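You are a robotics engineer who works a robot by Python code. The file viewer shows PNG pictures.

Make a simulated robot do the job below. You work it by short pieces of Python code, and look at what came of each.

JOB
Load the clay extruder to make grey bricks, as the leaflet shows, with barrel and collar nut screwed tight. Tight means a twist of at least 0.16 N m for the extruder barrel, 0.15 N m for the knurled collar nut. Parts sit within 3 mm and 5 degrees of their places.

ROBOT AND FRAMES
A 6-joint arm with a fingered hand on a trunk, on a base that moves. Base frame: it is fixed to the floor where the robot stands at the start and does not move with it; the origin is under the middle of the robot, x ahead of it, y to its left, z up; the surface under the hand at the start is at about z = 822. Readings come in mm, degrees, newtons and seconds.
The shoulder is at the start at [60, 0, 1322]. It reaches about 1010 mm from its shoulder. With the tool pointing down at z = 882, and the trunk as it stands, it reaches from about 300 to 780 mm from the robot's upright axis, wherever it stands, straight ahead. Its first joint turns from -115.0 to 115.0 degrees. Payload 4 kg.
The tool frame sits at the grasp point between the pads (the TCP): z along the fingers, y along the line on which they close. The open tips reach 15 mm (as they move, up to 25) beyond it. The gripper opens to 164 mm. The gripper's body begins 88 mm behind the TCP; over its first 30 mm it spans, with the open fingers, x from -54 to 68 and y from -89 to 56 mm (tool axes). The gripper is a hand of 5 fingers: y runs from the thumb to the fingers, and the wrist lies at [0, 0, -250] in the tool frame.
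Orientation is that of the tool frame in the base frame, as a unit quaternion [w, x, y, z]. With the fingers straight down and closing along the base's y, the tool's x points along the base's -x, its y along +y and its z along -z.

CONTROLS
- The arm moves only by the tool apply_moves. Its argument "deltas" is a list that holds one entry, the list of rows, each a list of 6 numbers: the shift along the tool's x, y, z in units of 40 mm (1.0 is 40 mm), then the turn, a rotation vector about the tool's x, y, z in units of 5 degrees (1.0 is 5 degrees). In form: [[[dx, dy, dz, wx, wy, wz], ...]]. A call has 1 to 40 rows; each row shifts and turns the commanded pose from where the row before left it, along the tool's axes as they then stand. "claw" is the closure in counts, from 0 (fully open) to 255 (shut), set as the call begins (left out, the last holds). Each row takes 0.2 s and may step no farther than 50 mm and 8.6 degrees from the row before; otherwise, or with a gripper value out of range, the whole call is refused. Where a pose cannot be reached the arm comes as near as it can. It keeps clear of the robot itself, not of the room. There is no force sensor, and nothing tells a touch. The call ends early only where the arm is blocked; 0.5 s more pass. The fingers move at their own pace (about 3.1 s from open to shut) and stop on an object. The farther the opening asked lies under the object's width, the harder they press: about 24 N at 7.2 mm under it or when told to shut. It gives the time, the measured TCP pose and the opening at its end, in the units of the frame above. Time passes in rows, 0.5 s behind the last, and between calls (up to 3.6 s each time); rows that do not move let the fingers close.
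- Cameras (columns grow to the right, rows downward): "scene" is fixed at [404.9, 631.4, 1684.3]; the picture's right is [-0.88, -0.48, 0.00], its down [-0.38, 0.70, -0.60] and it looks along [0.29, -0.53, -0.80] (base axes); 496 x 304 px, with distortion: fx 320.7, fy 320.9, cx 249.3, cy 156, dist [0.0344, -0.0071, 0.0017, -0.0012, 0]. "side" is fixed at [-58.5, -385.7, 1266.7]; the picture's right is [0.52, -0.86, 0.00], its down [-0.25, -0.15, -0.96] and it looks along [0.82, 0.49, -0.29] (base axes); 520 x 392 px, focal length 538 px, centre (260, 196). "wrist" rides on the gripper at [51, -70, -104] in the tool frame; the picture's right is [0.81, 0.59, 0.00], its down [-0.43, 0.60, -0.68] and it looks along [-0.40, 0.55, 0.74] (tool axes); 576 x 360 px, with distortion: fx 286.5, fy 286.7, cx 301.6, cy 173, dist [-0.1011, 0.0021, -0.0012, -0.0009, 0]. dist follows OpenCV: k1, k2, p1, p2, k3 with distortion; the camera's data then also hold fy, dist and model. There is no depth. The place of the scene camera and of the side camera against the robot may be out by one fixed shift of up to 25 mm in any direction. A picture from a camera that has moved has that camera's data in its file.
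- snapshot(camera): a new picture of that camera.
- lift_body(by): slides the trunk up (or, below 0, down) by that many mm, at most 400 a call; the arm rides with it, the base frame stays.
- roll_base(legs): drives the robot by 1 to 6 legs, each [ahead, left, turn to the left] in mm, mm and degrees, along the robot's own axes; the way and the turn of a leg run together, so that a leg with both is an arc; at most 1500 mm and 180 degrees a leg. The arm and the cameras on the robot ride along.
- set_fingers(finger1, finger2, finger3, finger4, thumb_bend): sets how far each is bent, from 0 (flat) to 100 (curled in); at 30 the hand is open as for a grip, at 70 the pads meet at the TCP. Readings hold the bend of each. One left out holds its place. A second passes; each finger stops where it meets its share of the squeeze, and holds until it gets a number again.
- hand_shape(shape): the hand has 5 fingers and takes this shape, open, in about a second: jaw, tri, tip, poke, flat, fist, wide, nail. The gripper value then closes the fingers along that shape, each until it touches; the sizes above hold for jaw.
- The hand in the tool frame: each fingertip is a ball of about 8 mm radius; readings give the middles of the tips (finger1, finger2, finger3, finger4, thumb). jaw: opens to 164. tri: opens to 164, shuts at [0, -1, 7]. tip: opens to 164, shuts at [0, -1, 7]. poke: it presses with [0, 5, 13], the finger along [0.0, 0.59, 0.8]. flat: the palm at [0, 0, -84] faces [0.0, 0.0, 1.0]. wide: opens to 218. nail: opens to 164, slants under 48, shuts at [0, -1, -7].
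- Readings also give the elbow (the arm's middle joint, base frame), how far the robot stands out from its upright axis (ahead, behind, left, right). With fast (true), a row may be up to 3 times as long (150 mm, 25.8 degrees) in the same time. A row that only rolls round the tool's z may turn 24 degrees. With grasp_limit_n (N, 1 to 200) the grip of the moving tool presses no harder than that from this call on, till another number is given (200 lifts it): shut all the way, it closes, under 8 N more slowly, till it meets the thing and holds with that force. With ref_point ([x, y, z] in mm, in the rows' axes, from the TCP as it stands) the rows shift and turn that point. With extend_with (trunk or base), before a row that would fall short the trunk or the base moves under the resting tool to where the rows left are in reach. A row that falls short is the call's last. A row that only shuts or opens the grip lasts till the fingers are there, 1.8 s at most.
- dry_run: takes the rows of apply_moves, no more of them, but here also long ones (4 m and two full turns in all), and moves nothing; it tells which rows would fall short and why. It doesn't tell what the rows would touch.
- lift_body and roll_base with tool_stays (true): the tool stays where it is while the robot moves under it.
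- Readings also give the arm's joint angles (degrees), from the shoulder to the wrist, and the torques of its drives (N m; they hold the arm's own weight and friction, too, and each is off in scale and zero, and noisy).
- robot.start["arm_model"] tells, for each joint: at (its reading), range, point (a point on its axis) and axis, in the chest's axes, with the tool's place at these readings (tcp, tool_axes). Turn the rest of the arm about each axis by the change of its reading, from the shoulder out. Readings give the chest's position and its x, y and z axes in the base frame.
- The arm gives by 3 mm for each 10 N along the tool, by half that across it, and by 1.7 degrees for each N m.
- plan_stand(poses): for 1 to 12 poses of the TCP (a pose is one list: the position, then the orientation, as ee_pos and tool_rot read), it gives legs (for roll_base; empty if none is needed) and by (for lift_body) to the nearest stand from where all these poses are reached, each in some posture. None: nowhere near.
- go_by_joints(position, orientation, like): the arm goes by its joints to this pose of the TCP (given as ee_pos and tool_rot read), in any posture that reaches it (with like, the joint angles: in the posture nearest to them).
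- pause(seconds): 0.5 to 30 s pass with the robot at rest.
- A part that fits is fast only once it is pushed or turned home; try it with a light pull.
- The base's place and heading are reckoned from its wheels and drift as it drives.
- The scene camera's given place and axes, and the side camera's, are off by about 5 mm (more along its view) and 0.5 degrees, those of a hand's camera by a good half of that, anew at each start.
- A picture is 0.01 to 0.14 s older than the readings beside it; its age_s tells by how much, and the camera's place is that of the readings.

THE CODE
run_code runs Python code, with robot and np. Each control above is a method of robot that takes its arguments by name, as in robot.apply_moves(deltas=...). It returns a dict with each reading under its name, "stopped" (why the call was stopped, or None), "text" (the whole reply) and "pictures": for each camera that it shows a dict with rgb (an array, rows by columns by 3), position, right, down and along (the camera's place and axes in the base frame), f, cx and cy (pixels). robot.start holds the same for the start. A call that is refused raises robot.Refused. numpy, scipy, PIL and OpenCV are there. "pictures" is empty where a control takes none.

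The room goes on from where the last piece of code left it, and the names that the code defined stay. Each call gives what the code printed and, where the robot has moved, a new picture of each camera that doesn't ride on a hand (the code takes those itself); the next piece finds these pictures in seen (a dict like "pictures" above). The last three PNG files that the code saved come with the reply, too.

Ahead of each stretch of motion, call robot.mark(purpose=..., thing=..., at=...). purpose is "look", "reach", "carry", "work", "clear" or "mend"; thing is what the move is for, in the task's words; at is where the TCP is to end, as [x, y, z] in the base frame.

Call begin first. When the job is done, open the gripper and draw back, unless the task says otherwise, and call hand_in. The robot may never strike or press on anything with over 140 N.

Request:
begin()

```text
The code runs in /workdir/runs/start0.
time_s: 0.0
ee_pos: [477.0, -203.4, 1081.0]
tool_rot: [-0.001, 0.0, 1.0, 0.001]
finger_gap: 163.6
shape: jaw
bend: [30.0, 30.0, 30.0, 30.0, 30.0]
fingertips: [[84.5, -28.1, 6.9], [53.2, 73.0, 7.1], [-53.1, 72.7, 7.1], [-84.5, -28.4, 6.6], [0.1, -90.4, 7.7]]
joint angles: [26.1, 24.9, 0.0, 117.1, 0.0, 37.9, -116.1]
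joint torques: [0.56, -18.89, 1.16, -6.82, -0.09, -0.31, 0.06]
elbow: [226.0, -81.0, 1626.6]
trunk travel left (down, up): [-850.0, 140.0]
robot x, y, heading: [2.8, 2.0, -0.2]
stands out: [574.0, 308.0, 308.0, 308.0]
chest position: [1.7, 0.4, 1321.4]
chest axes: [[1.0, 0.0, -0.0012], [0.0, 1.0, -0.0001], [0.0012, 0.0001, 1.0]]
at 0 s; pictures: scene, side
```

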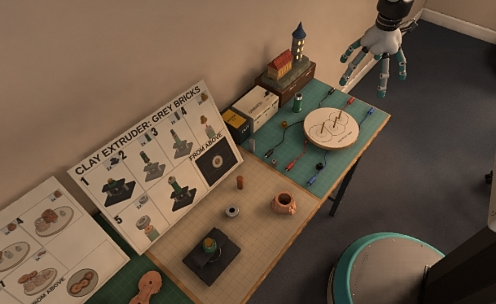

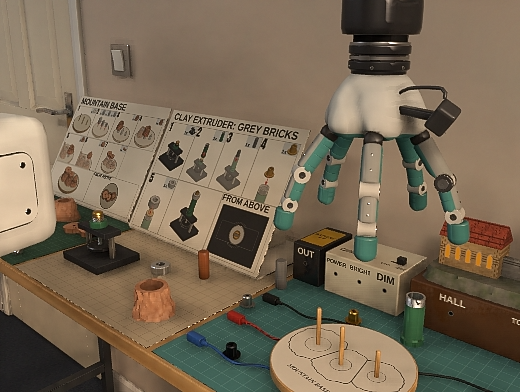

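```python
import numpy as np, cv2
from PIL import Image
print(robot.start.keys())
for k,v in robot.start.items():
    if k not in('pictures','text'): print(k,v)
P=robot.start['pictures']
for k,v in P.items():
    print(k,{a:(b if a!='rgb' else b.shape) for a,b in v.items()})
def up(rgb,name,box=None,s=3):
    im=rgb if box is None else rgb[box[1]:box[3],box[0]:box[2]]
    im=cv2.resize(im,None,fx=s,fy=s,interpolation=cv2.INTER_CUBIC)
    Image.fromarray(im).save(name)
w=robot.snapshot(camera='wrist')
print({k:v for k,v in w.items() if k!='pictures'})
print({a:(b if a!='rgb' else b.shape) for a,b in w['pictures']['wrist'].items()})
up(P['scene']['rgb'],'scene.png',(50,60,330,304),5)
up(P['side']['rgb'],'side.png',(30,90,330,340),5)
up(w['pictures']['wrist']['rgb'],'wrist.png',None,2)
```

```text
dict_keys(['stopped', 'text', 'time_s', 'ee_pos', 'tool_rot', 'finger_gap', 'shape', 'bend', 'fingertips', 'joint angles', 'joint torques', 'elbow', 'trunk travel left (down, up)', 'robot x, y, heading', 'stands out', 'chest position', 'chest axes', 'pictures', 'arm_model'])
stopped None
time_s 0.0
ee_pos [477.0, -203.4, 1081.0]
tool_rot [-0.001, 0.0, 1.0, 0.001]
finger_gap 163.6
shape jaw
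bend [30.0, 30.0, 30.0, 30.0, 30.0]
fingertips [[84.5, -28.1, 6.9], [53.2, 73.0, 7.1], [-53.1, 72.7, 7.1], [-84.5, -28.4, 6.6], [0.1, -90.4, 7.7]]
joint angles [26.1, 24.9, 0.0, 117.1, 0.0, 37.9, -116.1]
joint torques [0.56, -18.89, 1.16, -6.82, -0.09, -0.31, 0.06]
elbow [226.0, -81.0, 1626.6]
trunk travel left (down, up) [-850.0, 140.0]
robot x, y, heading [2.8, 2.0, -0.2]
stands out [574.0, 308.0, 308.0, 308.0]
chest position [1.7, 0.4, 1321.4]
chest axes [[1.0, 0.0, -0.0012], [0.0, 1.0, -0.0001], [0.0012, 0.0001, 1.0]]
arm_model {'at': [26.1, 24.93, 0.0, 117.14, 0.0, 37.92, -116.1], 'range': [[-112.0, 112.0], [-18.0, 155.0], [0.0, 0.0], [2.0, 147.0], [-164.0, 164.0], [-81.0, 81.0], [-172.0, 172.0]], 'point': [[58.5, -0.1, -99.6], [58.4, -0.1, 0.4], [98.3, -19.7, 96.4], [223.3, -81.1, 304.1], [322.4, -129.6, 226.1], [474.4, -203.9, 9.5], [474.5, -203.9, -60.5]], 'axis': [[0.0012, 0.0001, -1.0], [0.4399, 0.898, 0.0006], [0.0, 0.0, 0.0], [0.4399, 0.898, 0.0006], [0.553, -0.2703, -0.7881], [0.4399, 0.898, 0.0006], [0.0014, 0.0, -1.0]], 'slides': [False, False, False, False, False, False, False], 'tcp': [474.7, -203.9, -240.6], 'tool_axes': [[-1.0, -0.0001, -0.0014], [-0.0001, 1.0, 0.0], [0.0014, 0.0, -1.0]]}
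scene {'position': array([ 404.9,  631.4, 1684.3]), 'right': array([-0.8768, -0.4809,  0.    ]), 'down': array([-0.3846,  0.7013, -0.6002]), 'along': array([ 0.2886, -0.5263, -0.7998]), 'f': 320.7, 'cx': 249.3, 'cy': 156.0, 'fy': 320.9, 'dist': array([ 0.0344, -0.0071,  0.0017, -0.0012,  0.    ]), 'model': 'radial', 'age_s': 0.041, 'rgb': (304, 496, 3)}
wrist {'position': array([ 426.3, -274.8, 1183.7]), 'right': array([-0.8095,  0.5872,  0.0017]), 'down': array([0.4329, 0.5948, 0.6774]), 'along': array([ 0.3968,  0.549 , -0.7356]), 'f': 286.5, 'cx': 301.6, 'cy': 173.0, 'fy': 286.7, 'dist': array([-0.1011,  0.0021, -0.0012, -0.0009,  0.    ]), 'model': 'radial', 'age_s': 0.046, 'rgb': (360, 576, 3)}
side {'position': array([ -58.5, -385.7, 1266.7]), 'right': array([ 0.5158, -0.8567,  0.    ]), 'down': array([-0.2491, -0.15  , -0.9568]), 'along': array([ 0.8197,  0.4935, -0.2908]), 'f': 538.5, 'cx': 260.0, 'cy': 196.0, 'age_s': 0.034, 'rgb': (392, 520, 3)}
{'stopped': None, 'text': 'taken', 'taken': ''}
{'position': array([ 426.3, -274.8, 1183.7]), 'right': array([-0.8095,  0.5872,  0.0017]), 'down': array([0.4329, 0.5948, 0.6774]), 'along': array([ 0.3968,  0.549 , -0.7356]), 'f': 286.5, 'cx': 301.6, 'cy': 173.0, 'fy': 286.7, 'dist': array([-0.1011,  0.0021, -0.0012, -0.0009,  0.    ]), 'model': 'radial', 'age_s': 0.046, 'rgb': (360, 576, 3)}
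at 0 s; pictures: scene.png, side.png, wrist.png
```

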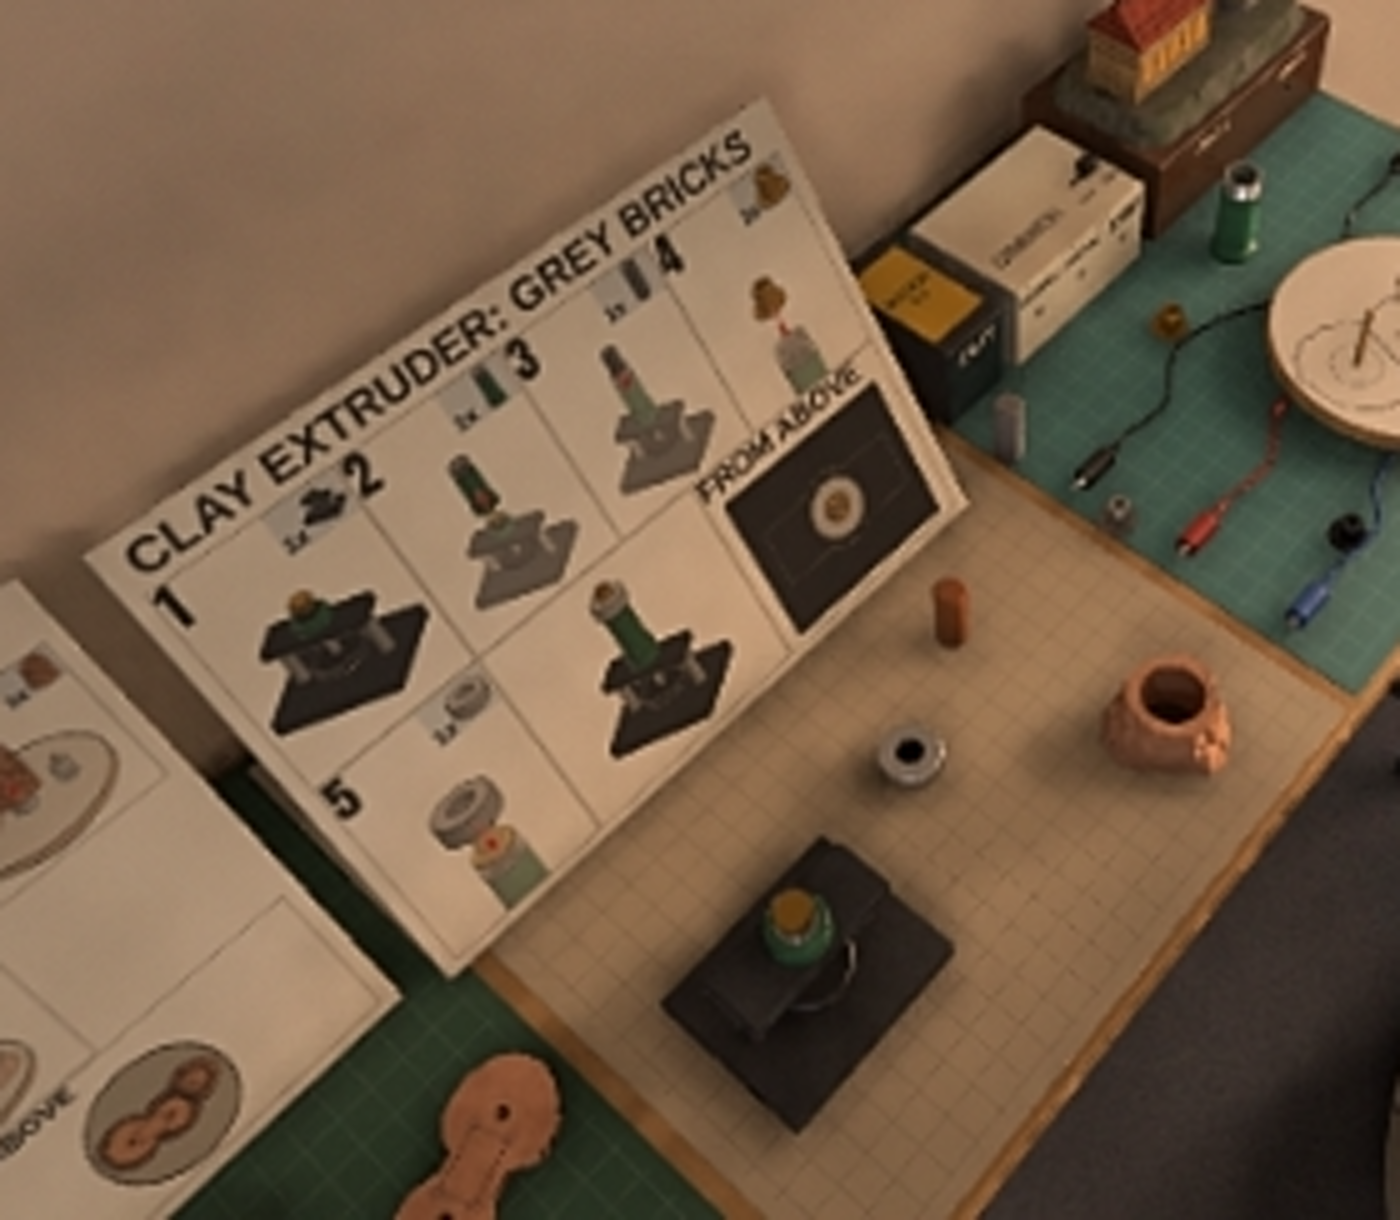

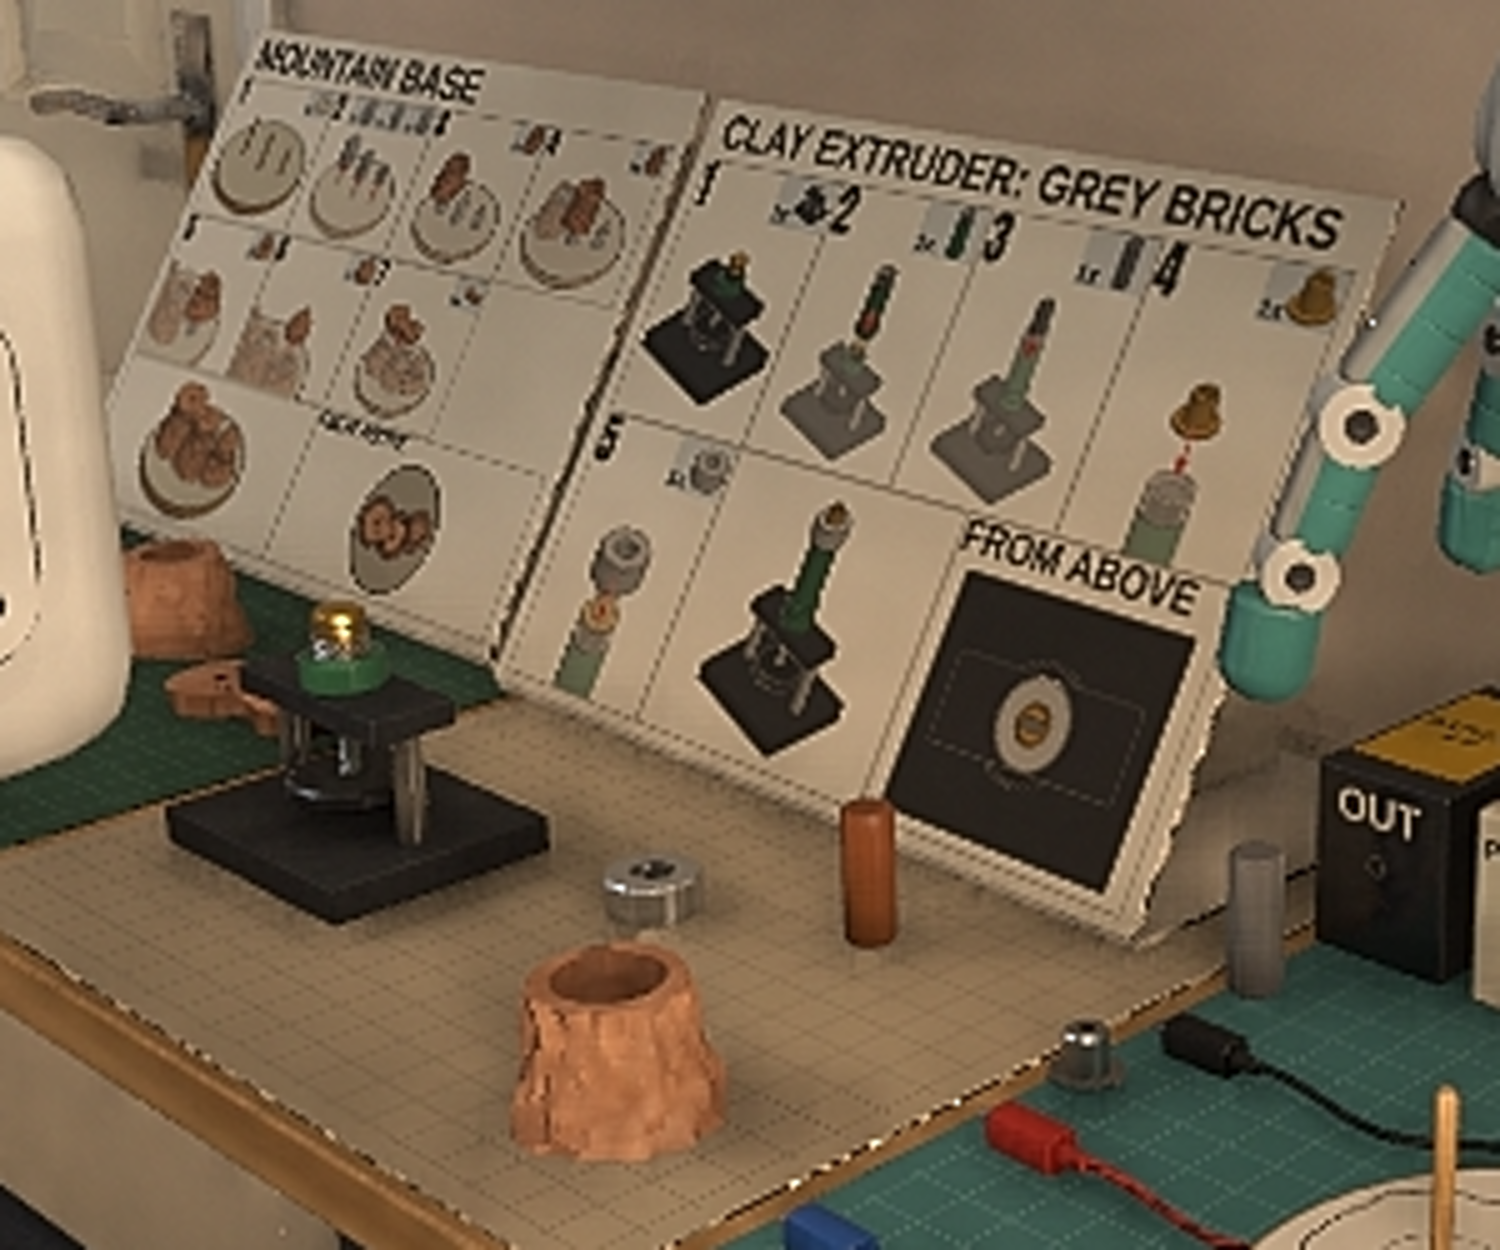

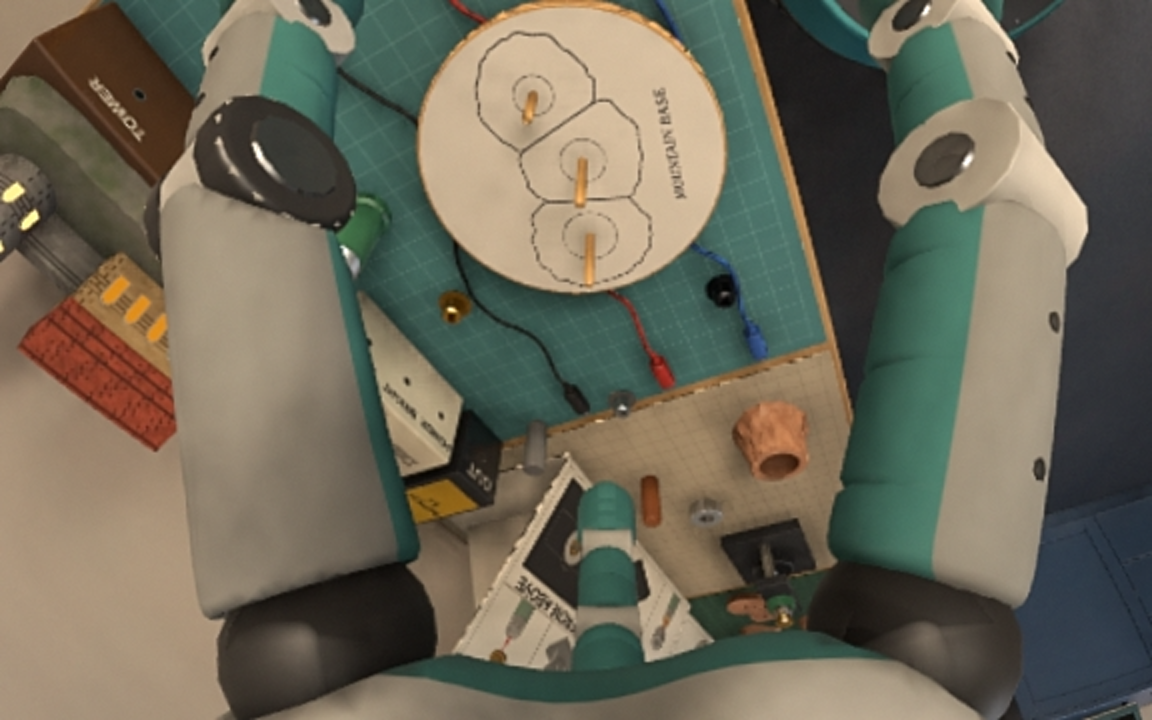

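```python
from scipy.spatial.transform import Rotation as Rot
def K_of(c):
    return np.array([[c['f'],0,c['cx']],[0,c.get('fy',c['f']),c['cy']],[0,0,1.]]), np.array(c.get('dist',np.zeros(5)),float)
def Rc(c): return np.array([c['right'],c['down'],c['along']],float)
def ray(c,u,v):
    K,d=K_of(c)
    p=cv2.undistortPointsIter(np.array([[[u,v]]],float),K,d,None,None,(3,100,1e-9))[0,0]
    r=Rc(c).T@np.array([p[0],p[1],1.]); return np.array(c['position'],float), r/np.linalg.norm(r)
def proj(c,X):
    K,d=K_of(c); X=np.atleast_2d(np.array(X,float))
    Y=(X-np.array(c['position']))@Rc(c).T
    p,_=cv2.projectPoints(Y,np.zeros(3),np.zeros(3),K,d); return p[:,0]
def onz(c,u,v,z):
    o,r=ray(c,u,v); return o+r*(z-o[2])/r[2]
def tri(obs):
    A=np.zeros((3,3));b=np.zeros(3);rs=[]
    for c,u,v in obs:
        o,r=ray(c,u,v);M=np.eye(3)-np.outer(r,r);A+=M;b+=M@o;rs.append((o,M))
    X=np.linalg.solve(A,b); return X,[round(float(np.linalg.norm(M@(X-o))),1) for o,M in rs]
np.set_printoptions(precision=1,suppress=True)
S=P['scene'];D=P['side'];W0=w['pictures']['wrist']
def crop(c,box,s,name=None,grid=10,gain=1.0):
    rgb=c['rgb'] if isinstance(c,dict) else c
    x0,y0,x1,y1=box
    x0=max(x0,0);y0=max(y0,0);x1=min(x1,rgb.shape[1]);y1=min(y1,rgb.shape[0])
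    im=cv2.resize(rgb[y0:y1,x0:x1],None,fx=s,fy=s,interpolation=cv2.INTER_CUBIC)
    im=np.clip(im.astype(float)*gain,0,255).astype(np.uint8).copy()
    if grid:
        for x in range((x0//grid+1)*grid,x1,grid):
            X=int((x-x0+.5)*s);cv2.line(im,(X,0),(X,8),(255,255,0),1);cv2.putText(im,str(x),(X-12,20),0,.4,(255,255,0),1)
        for y in range((y0//grid+1)*grid,y1,grid):
            Y=int((y-y0+.5)*s);cv2.line(im,(0,Y),(8,Y),(255,255,0),1);cv2.putText(im,str(y),(10,Y+4),0,.4,(255,255,0),1)
    if name: Image.fromarray(im).save(name)
    return im
crop(D,(230,220,470,392),6,'a.png',gain=1.3)
crop(S,(220,70,400,220),7,'b.png',gain=1.4)
crop(D,(130,105,315,280),7,'c.png',gain=1.3)
```

```text
at 0 s; pictures: a.png, b.png, c.png
```

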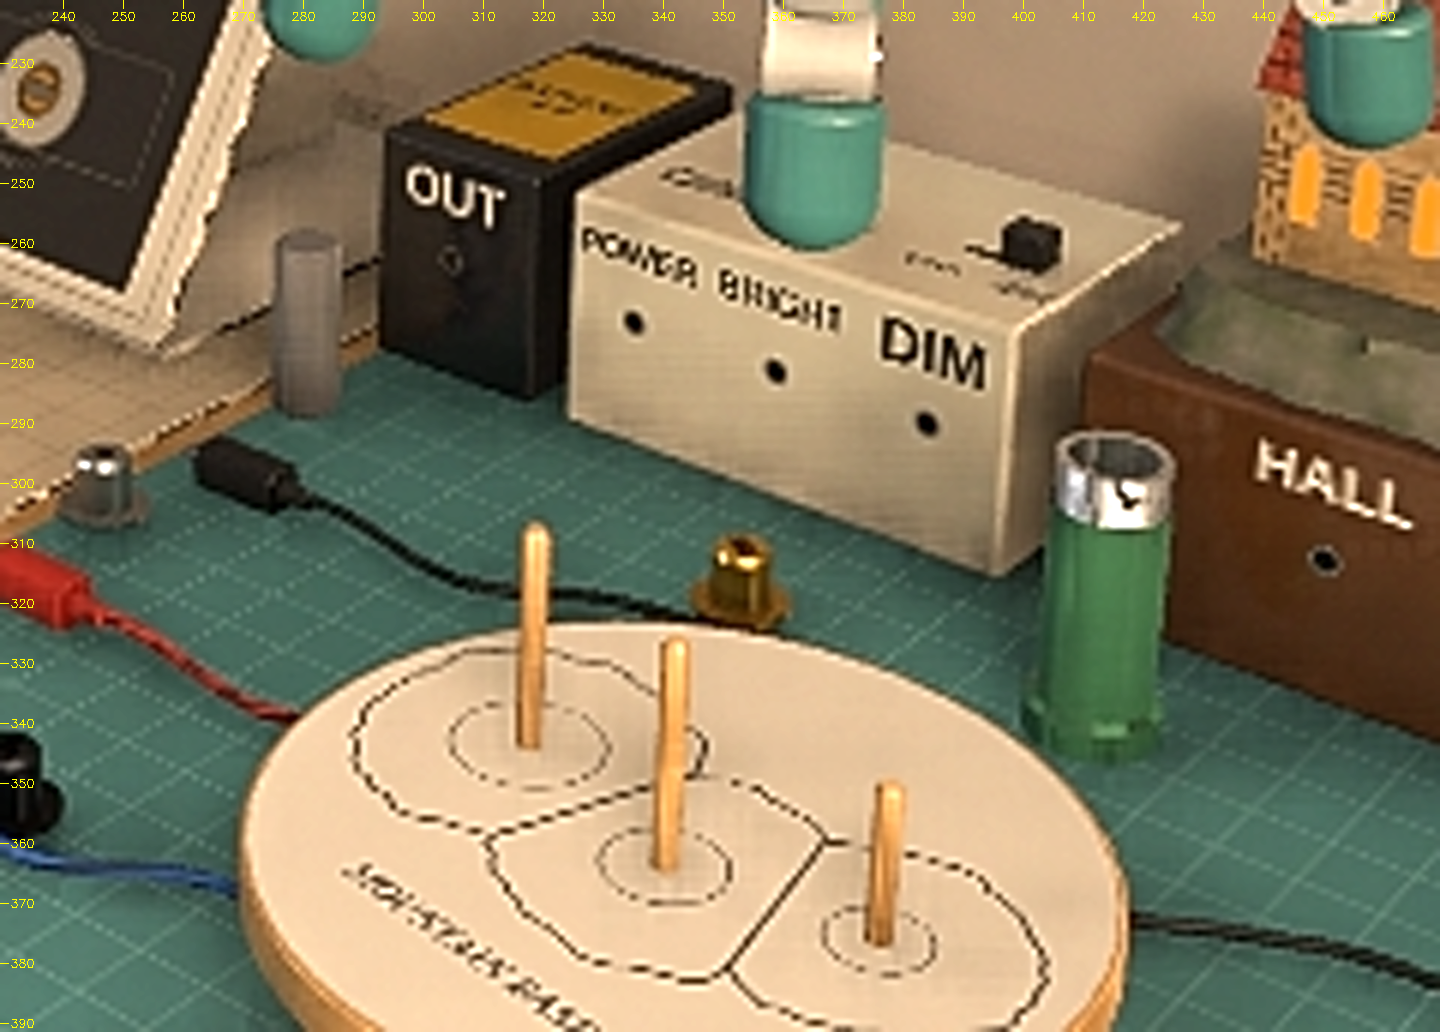

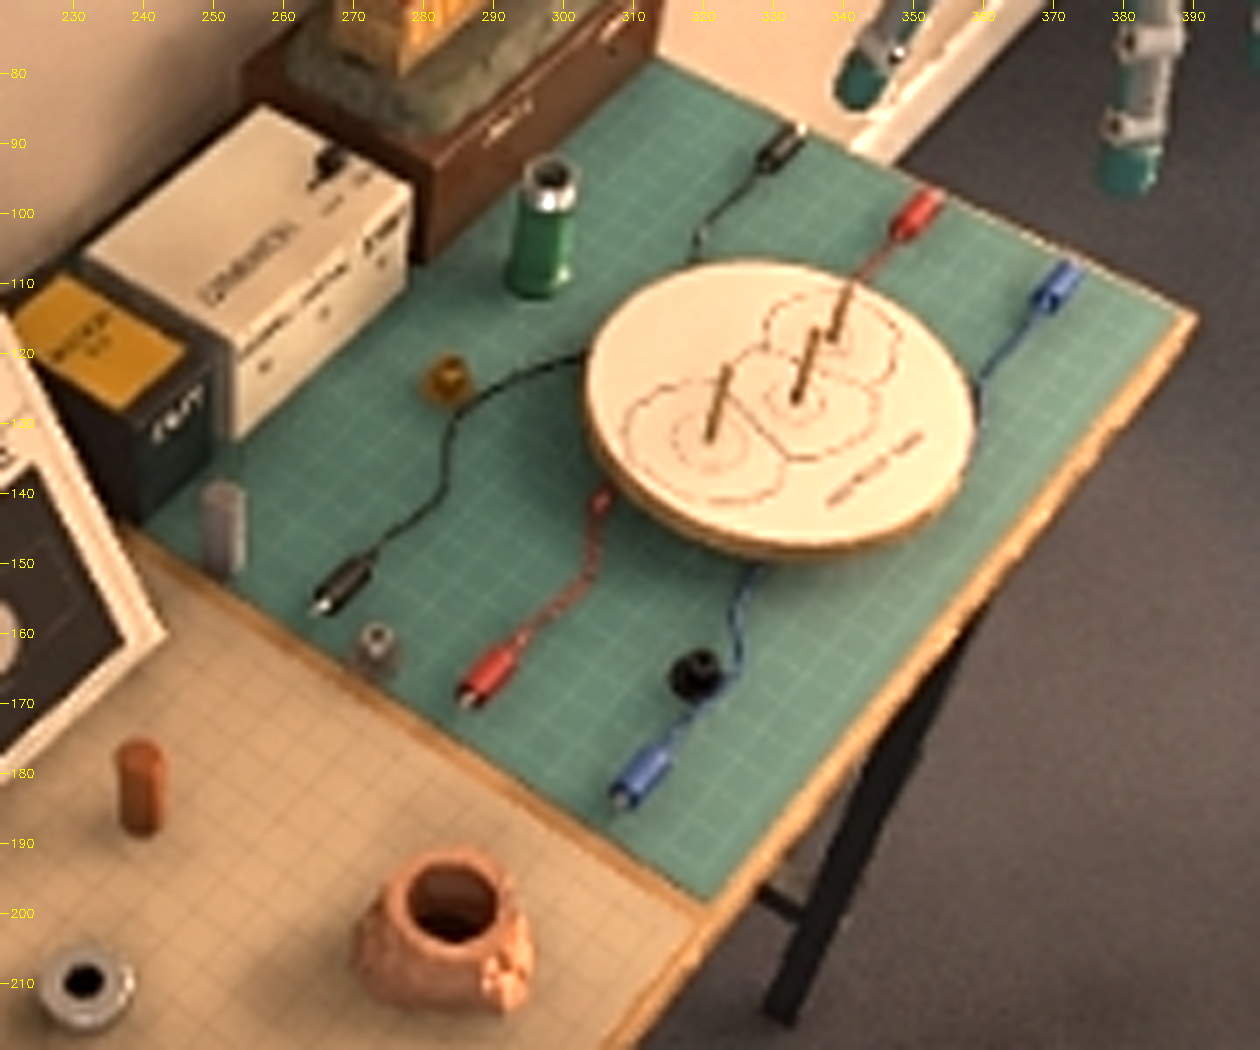

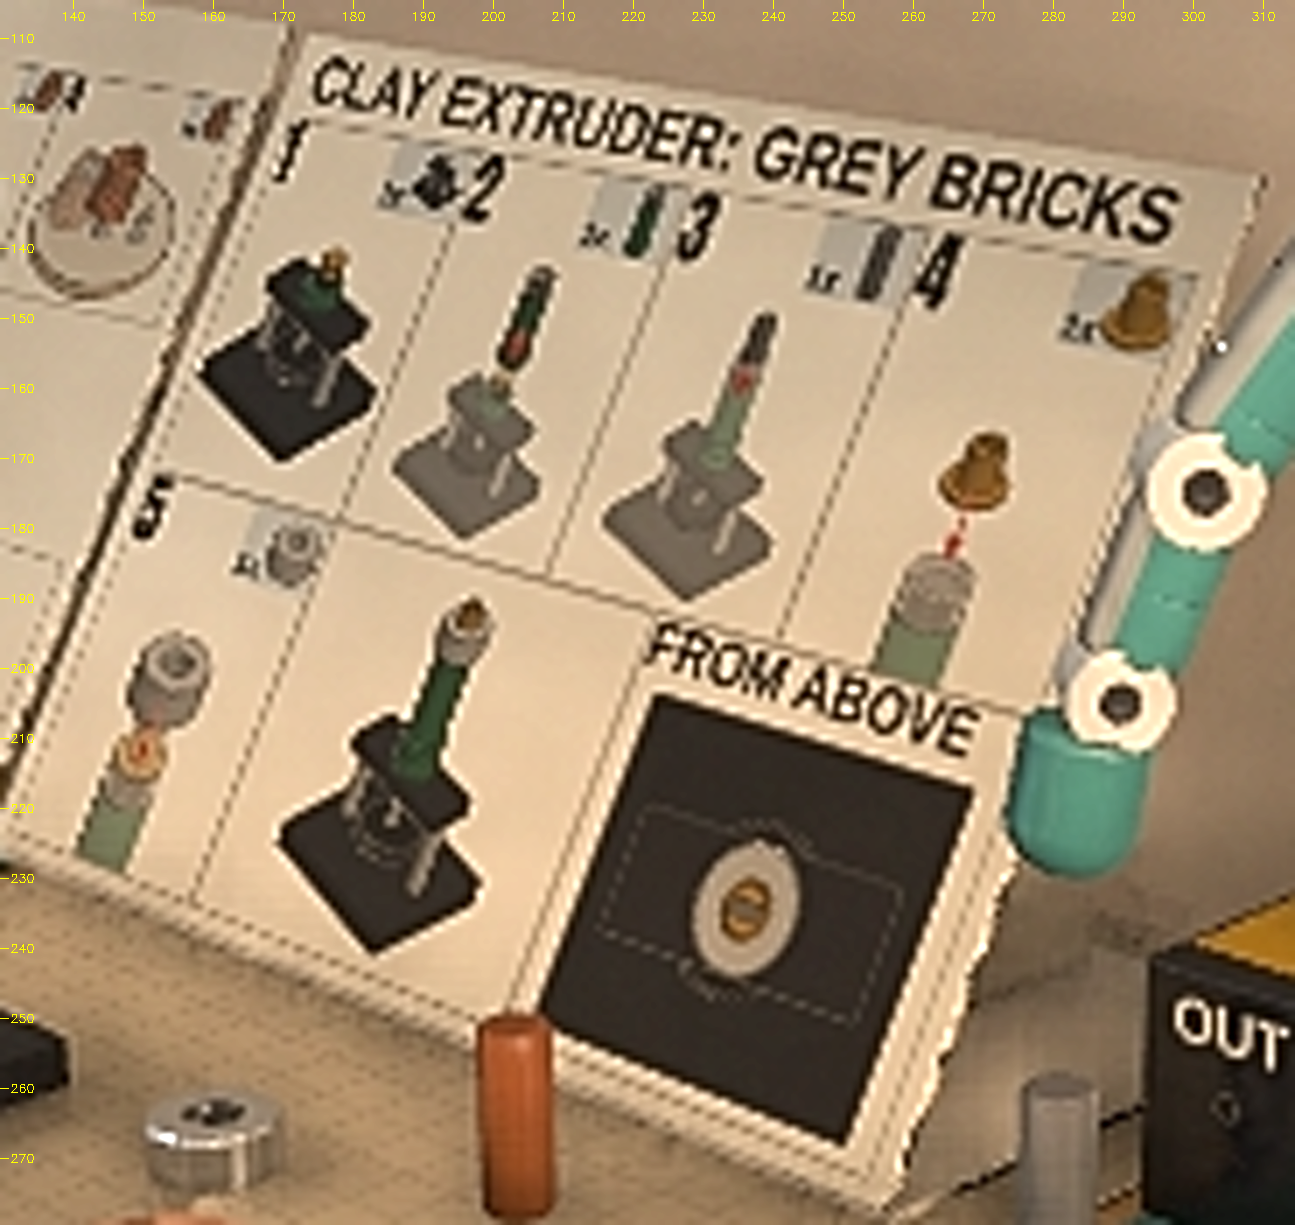

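```python
crop(D,(50,195,220,330),8,'a.png',gain=1.4)
crop(S,(170,160,310,295),9,'b.png',gain=1.6)
crop(W0,(150,80,430,330),5,'c.png',gain=1.3)
```

```text
at 0 s; pictures: a.png, b.png, c.png
```

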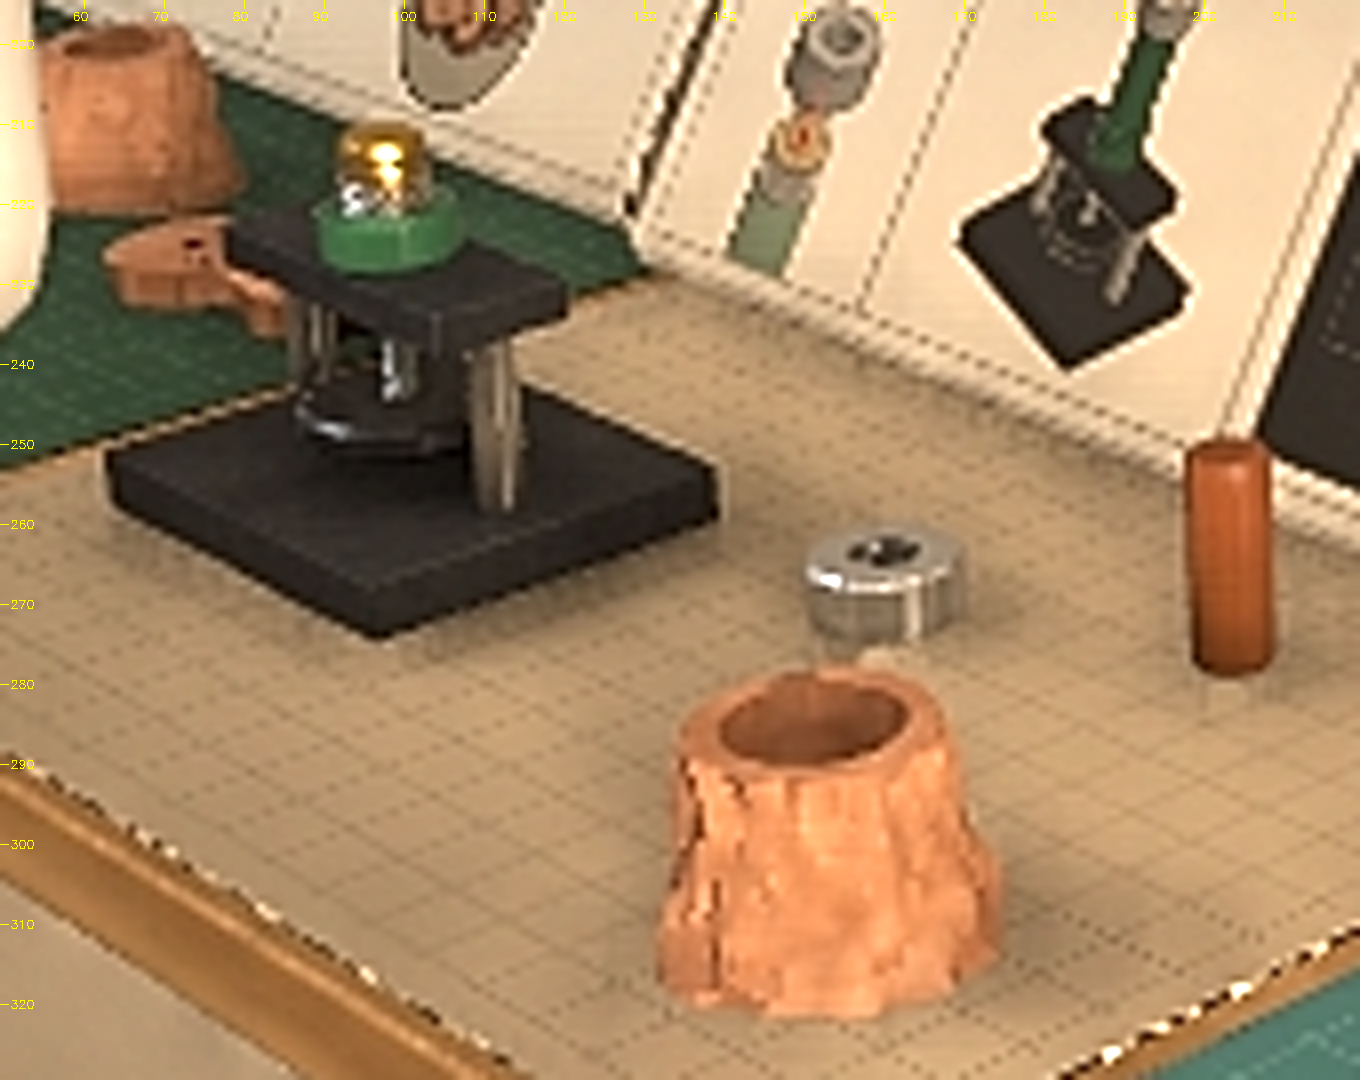

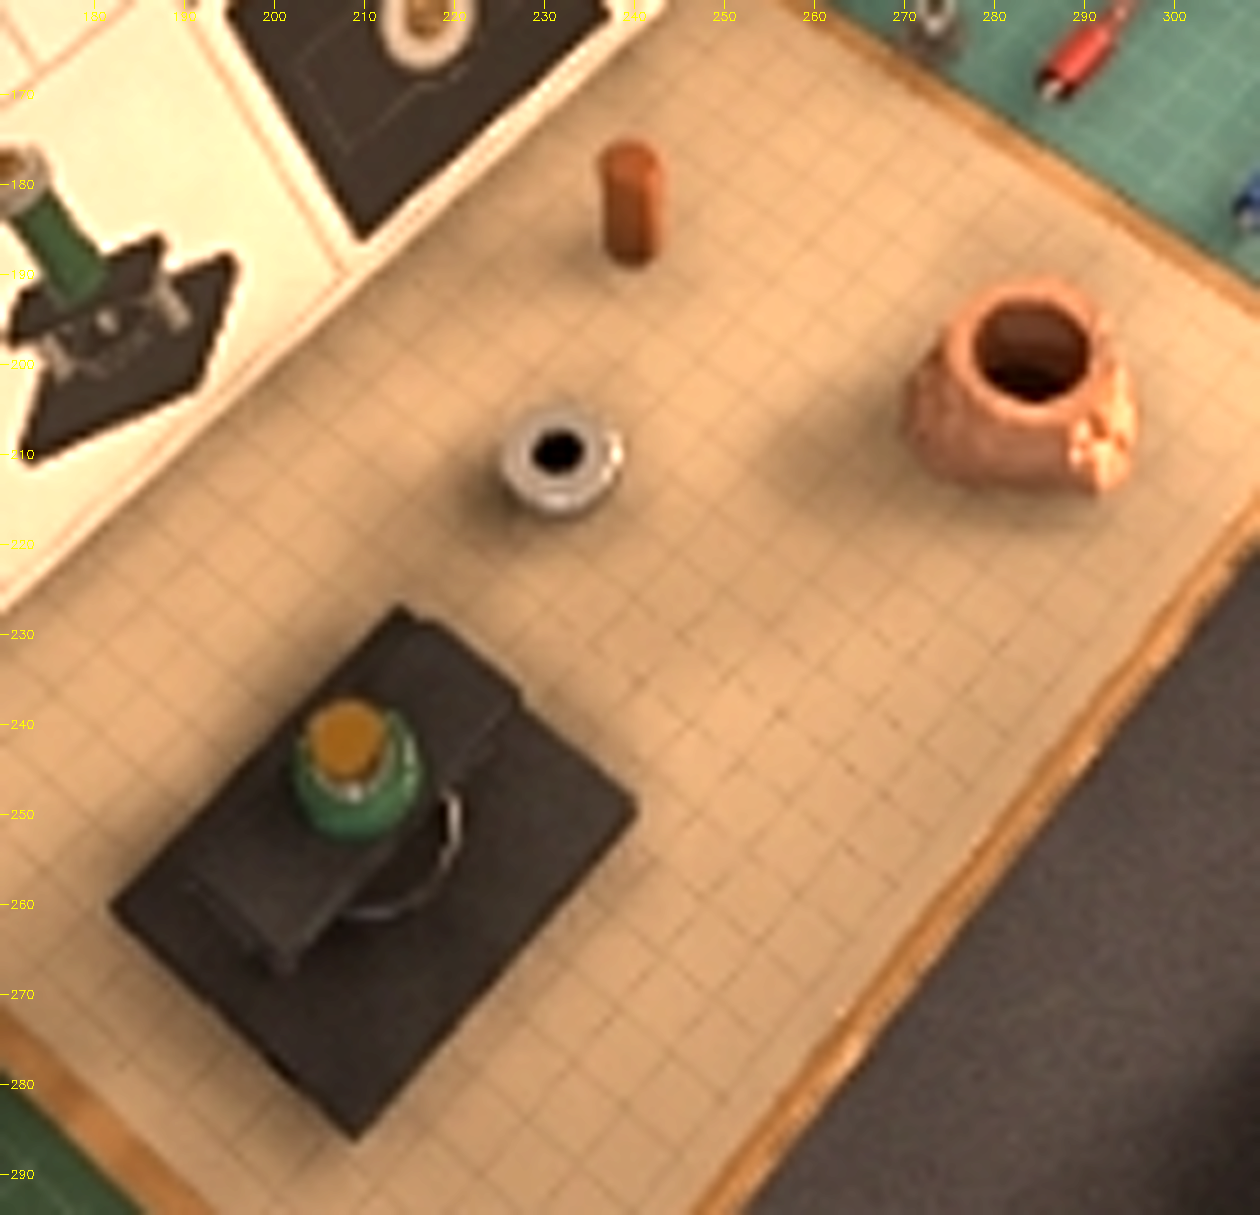

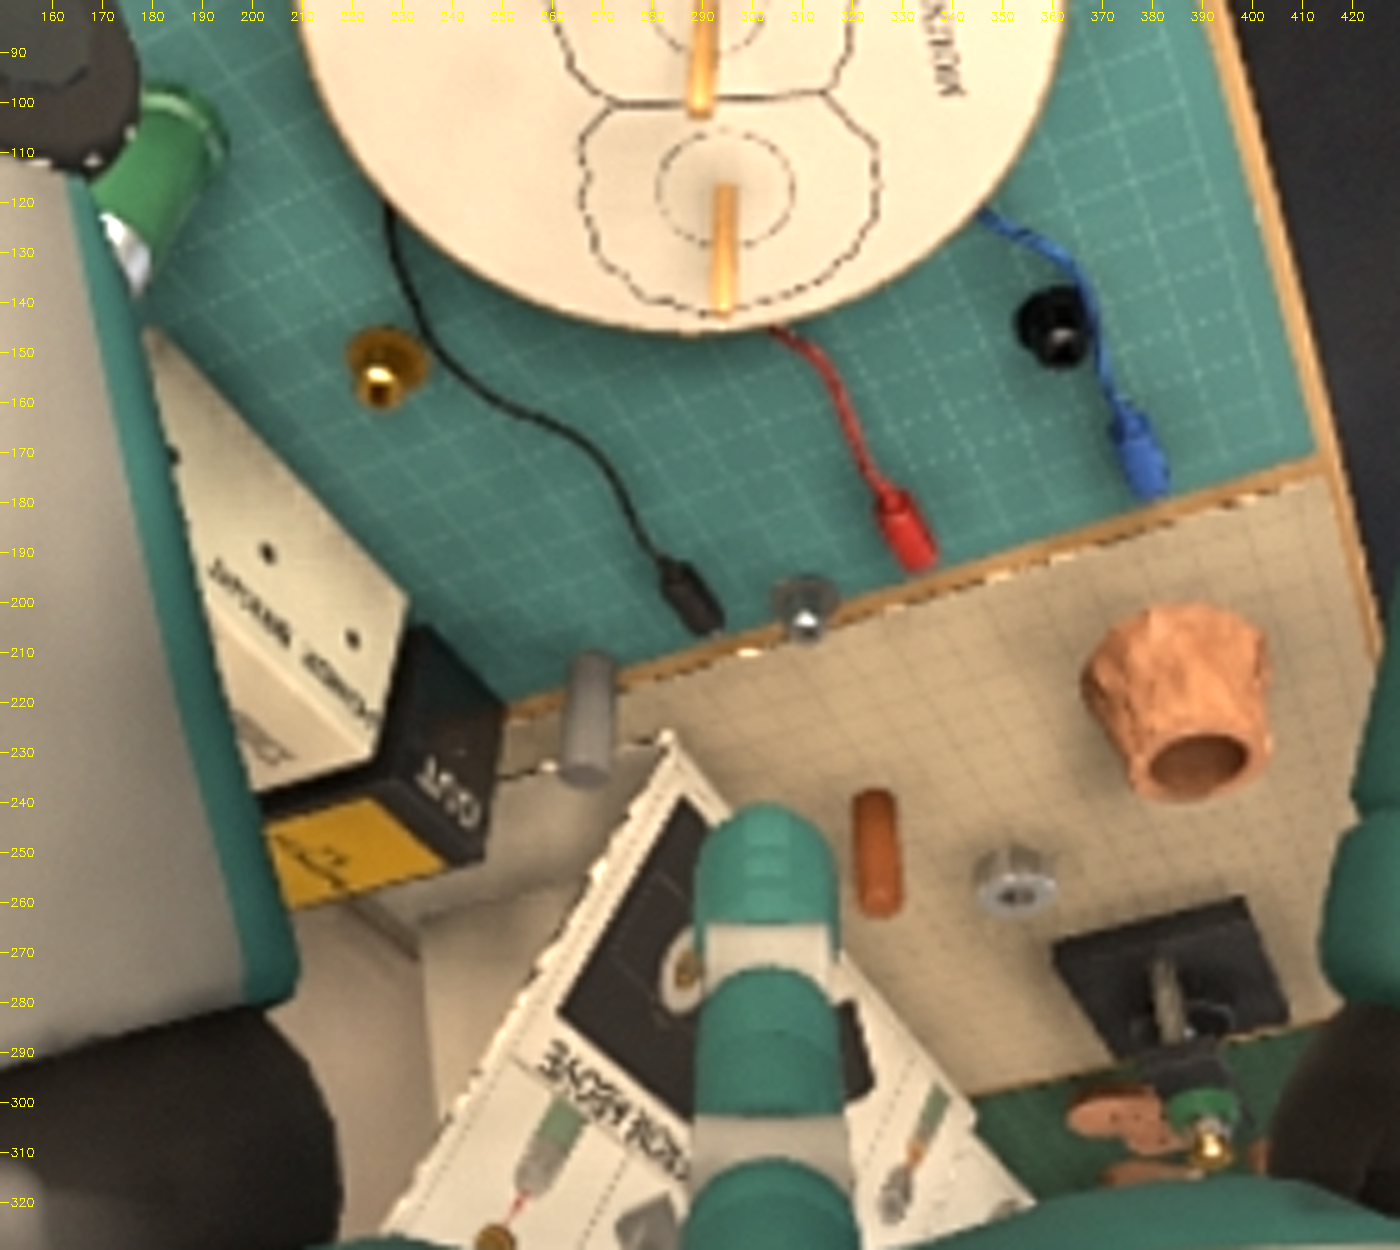

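```python
def Rq(q): return Rot.from_quat([q[1],q[2],q[3],q[0]]).as_matrix()
st=robot.start
R0=Rq(st['tool_rot']);p0=np.array(st['ee_pos'])
tips0=p0+np.array(st['fingertips'])@R0.T
print(tips0); print(proj(D,tips0)); print(proj(S,tips0))
crop(D,(260,150,490,280),6,'a.png',gain=1.2)
crop(S,(325,20,425,110),12,'b.png',gain=1.5)
crop(W0,(200,0,400,160),6,'c.png',gain=1.2)
pts={'brass':[(353.2,310.0),(284.1,121.9),(225.5,158.1)],
'steel':[(246.7,295.3),(273.4,160.4),(310.7,205.5)],
'grey':[(281,259.5),(251.5,139.9),(266.5,233.1)],
'orange':[(203,250.6),(239.5,177.3),(325.3,259.9)],
'collar':[(160,263.4),(231.6,209.7),(352.9,258.7)],
'piston':[(97.1,211.1),(207.9,241.4),(391.9,310.5)],
'peg1t':[(319,307),(323.4,122.1),(293.9,141.9)],
'peg1b':[(317.5,343.7),(320.9,132.4),(294.7,117.1)],
'barrel':[(415.3,295.3),(298.2,94.4),None]}
for k,v in pts.items():
    print(k,tri([(c,*u) for c,u in zip((D,S,W0),v) if u]), tri([(c,*u) for c,u in zip((D,S),v) if u]))
```

```text
[[ 392.5 -231.5 1074.2]
 [ 423.8 -130.4 1074.2]
 [ 530.1 -130.7 1073.9]
 [ 561.5 -231.8 1074.2]
 [ 476.9 -293.8 1073.1]]
[[367.9 248.3]
 [288.  220.1]
 [329.  195.6]
 [418.1 201.6]
 [456.7 233.9]]
[[395.7  75.5]
 [375.2  92.9]
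 [338.5  80.9]
 [339.8  58.4]
 [372.8  55.8]]
brass (array([ 677.7, -116.7,  844.5]), [1.7, 5.3, 6.8]) (array([ 673.8, -116.5,  843.3]), [1.5, 1.5])
steel (array([636.2,  54.9, 842.4]), [3.5, 4.6, 7.3]) (array([631.3,  55.8, 843.1]), [0.1, 0.1])
grey (array([724.6,  38.2, 877.4]), [3.2, 3.0, 5.4]) (array([721.1,  39.9, 878.4]), [0.1, 0.1])
orange (array([688.5, 183.1, 875.8]), [4.6, 4.3, 7.5]) (array([683.3, 184.7, 877.9]), [0.0, 0.0])
collar (array([666.4, 271.6, 838.4]), [4.4, 5.0, 8.2]) (array([660.7, 272.5, 840.4]), [0.1, 0.1])
piston (array([647. , 410.9, 924.2]), [5.8, 4.7, 8.4]) (array([641. , 411.6, 928.3]), [0.0, 0.0])
peg1t (array([ 543.9, -117.3,  911.4]), [1.1, 5.9, 6.8]) (array([ 539.2, -117.2,  911.4]), [1.7, 1.7])
peg1b (array([ 542.9, -118.3,  857.4]), [2.9, 5.3, 7.5]) (array([ 537.8, -118.7,  857.4]), [0.3, 0.3])
barrel (array([ 668.2, -212.9,  897.9]), [0.8, 0.8]) (array([ 668.2, -212.9,  897.9]), [0.8, 0.8])
at 0 s; pictures: a.png, b.png, c.png
```

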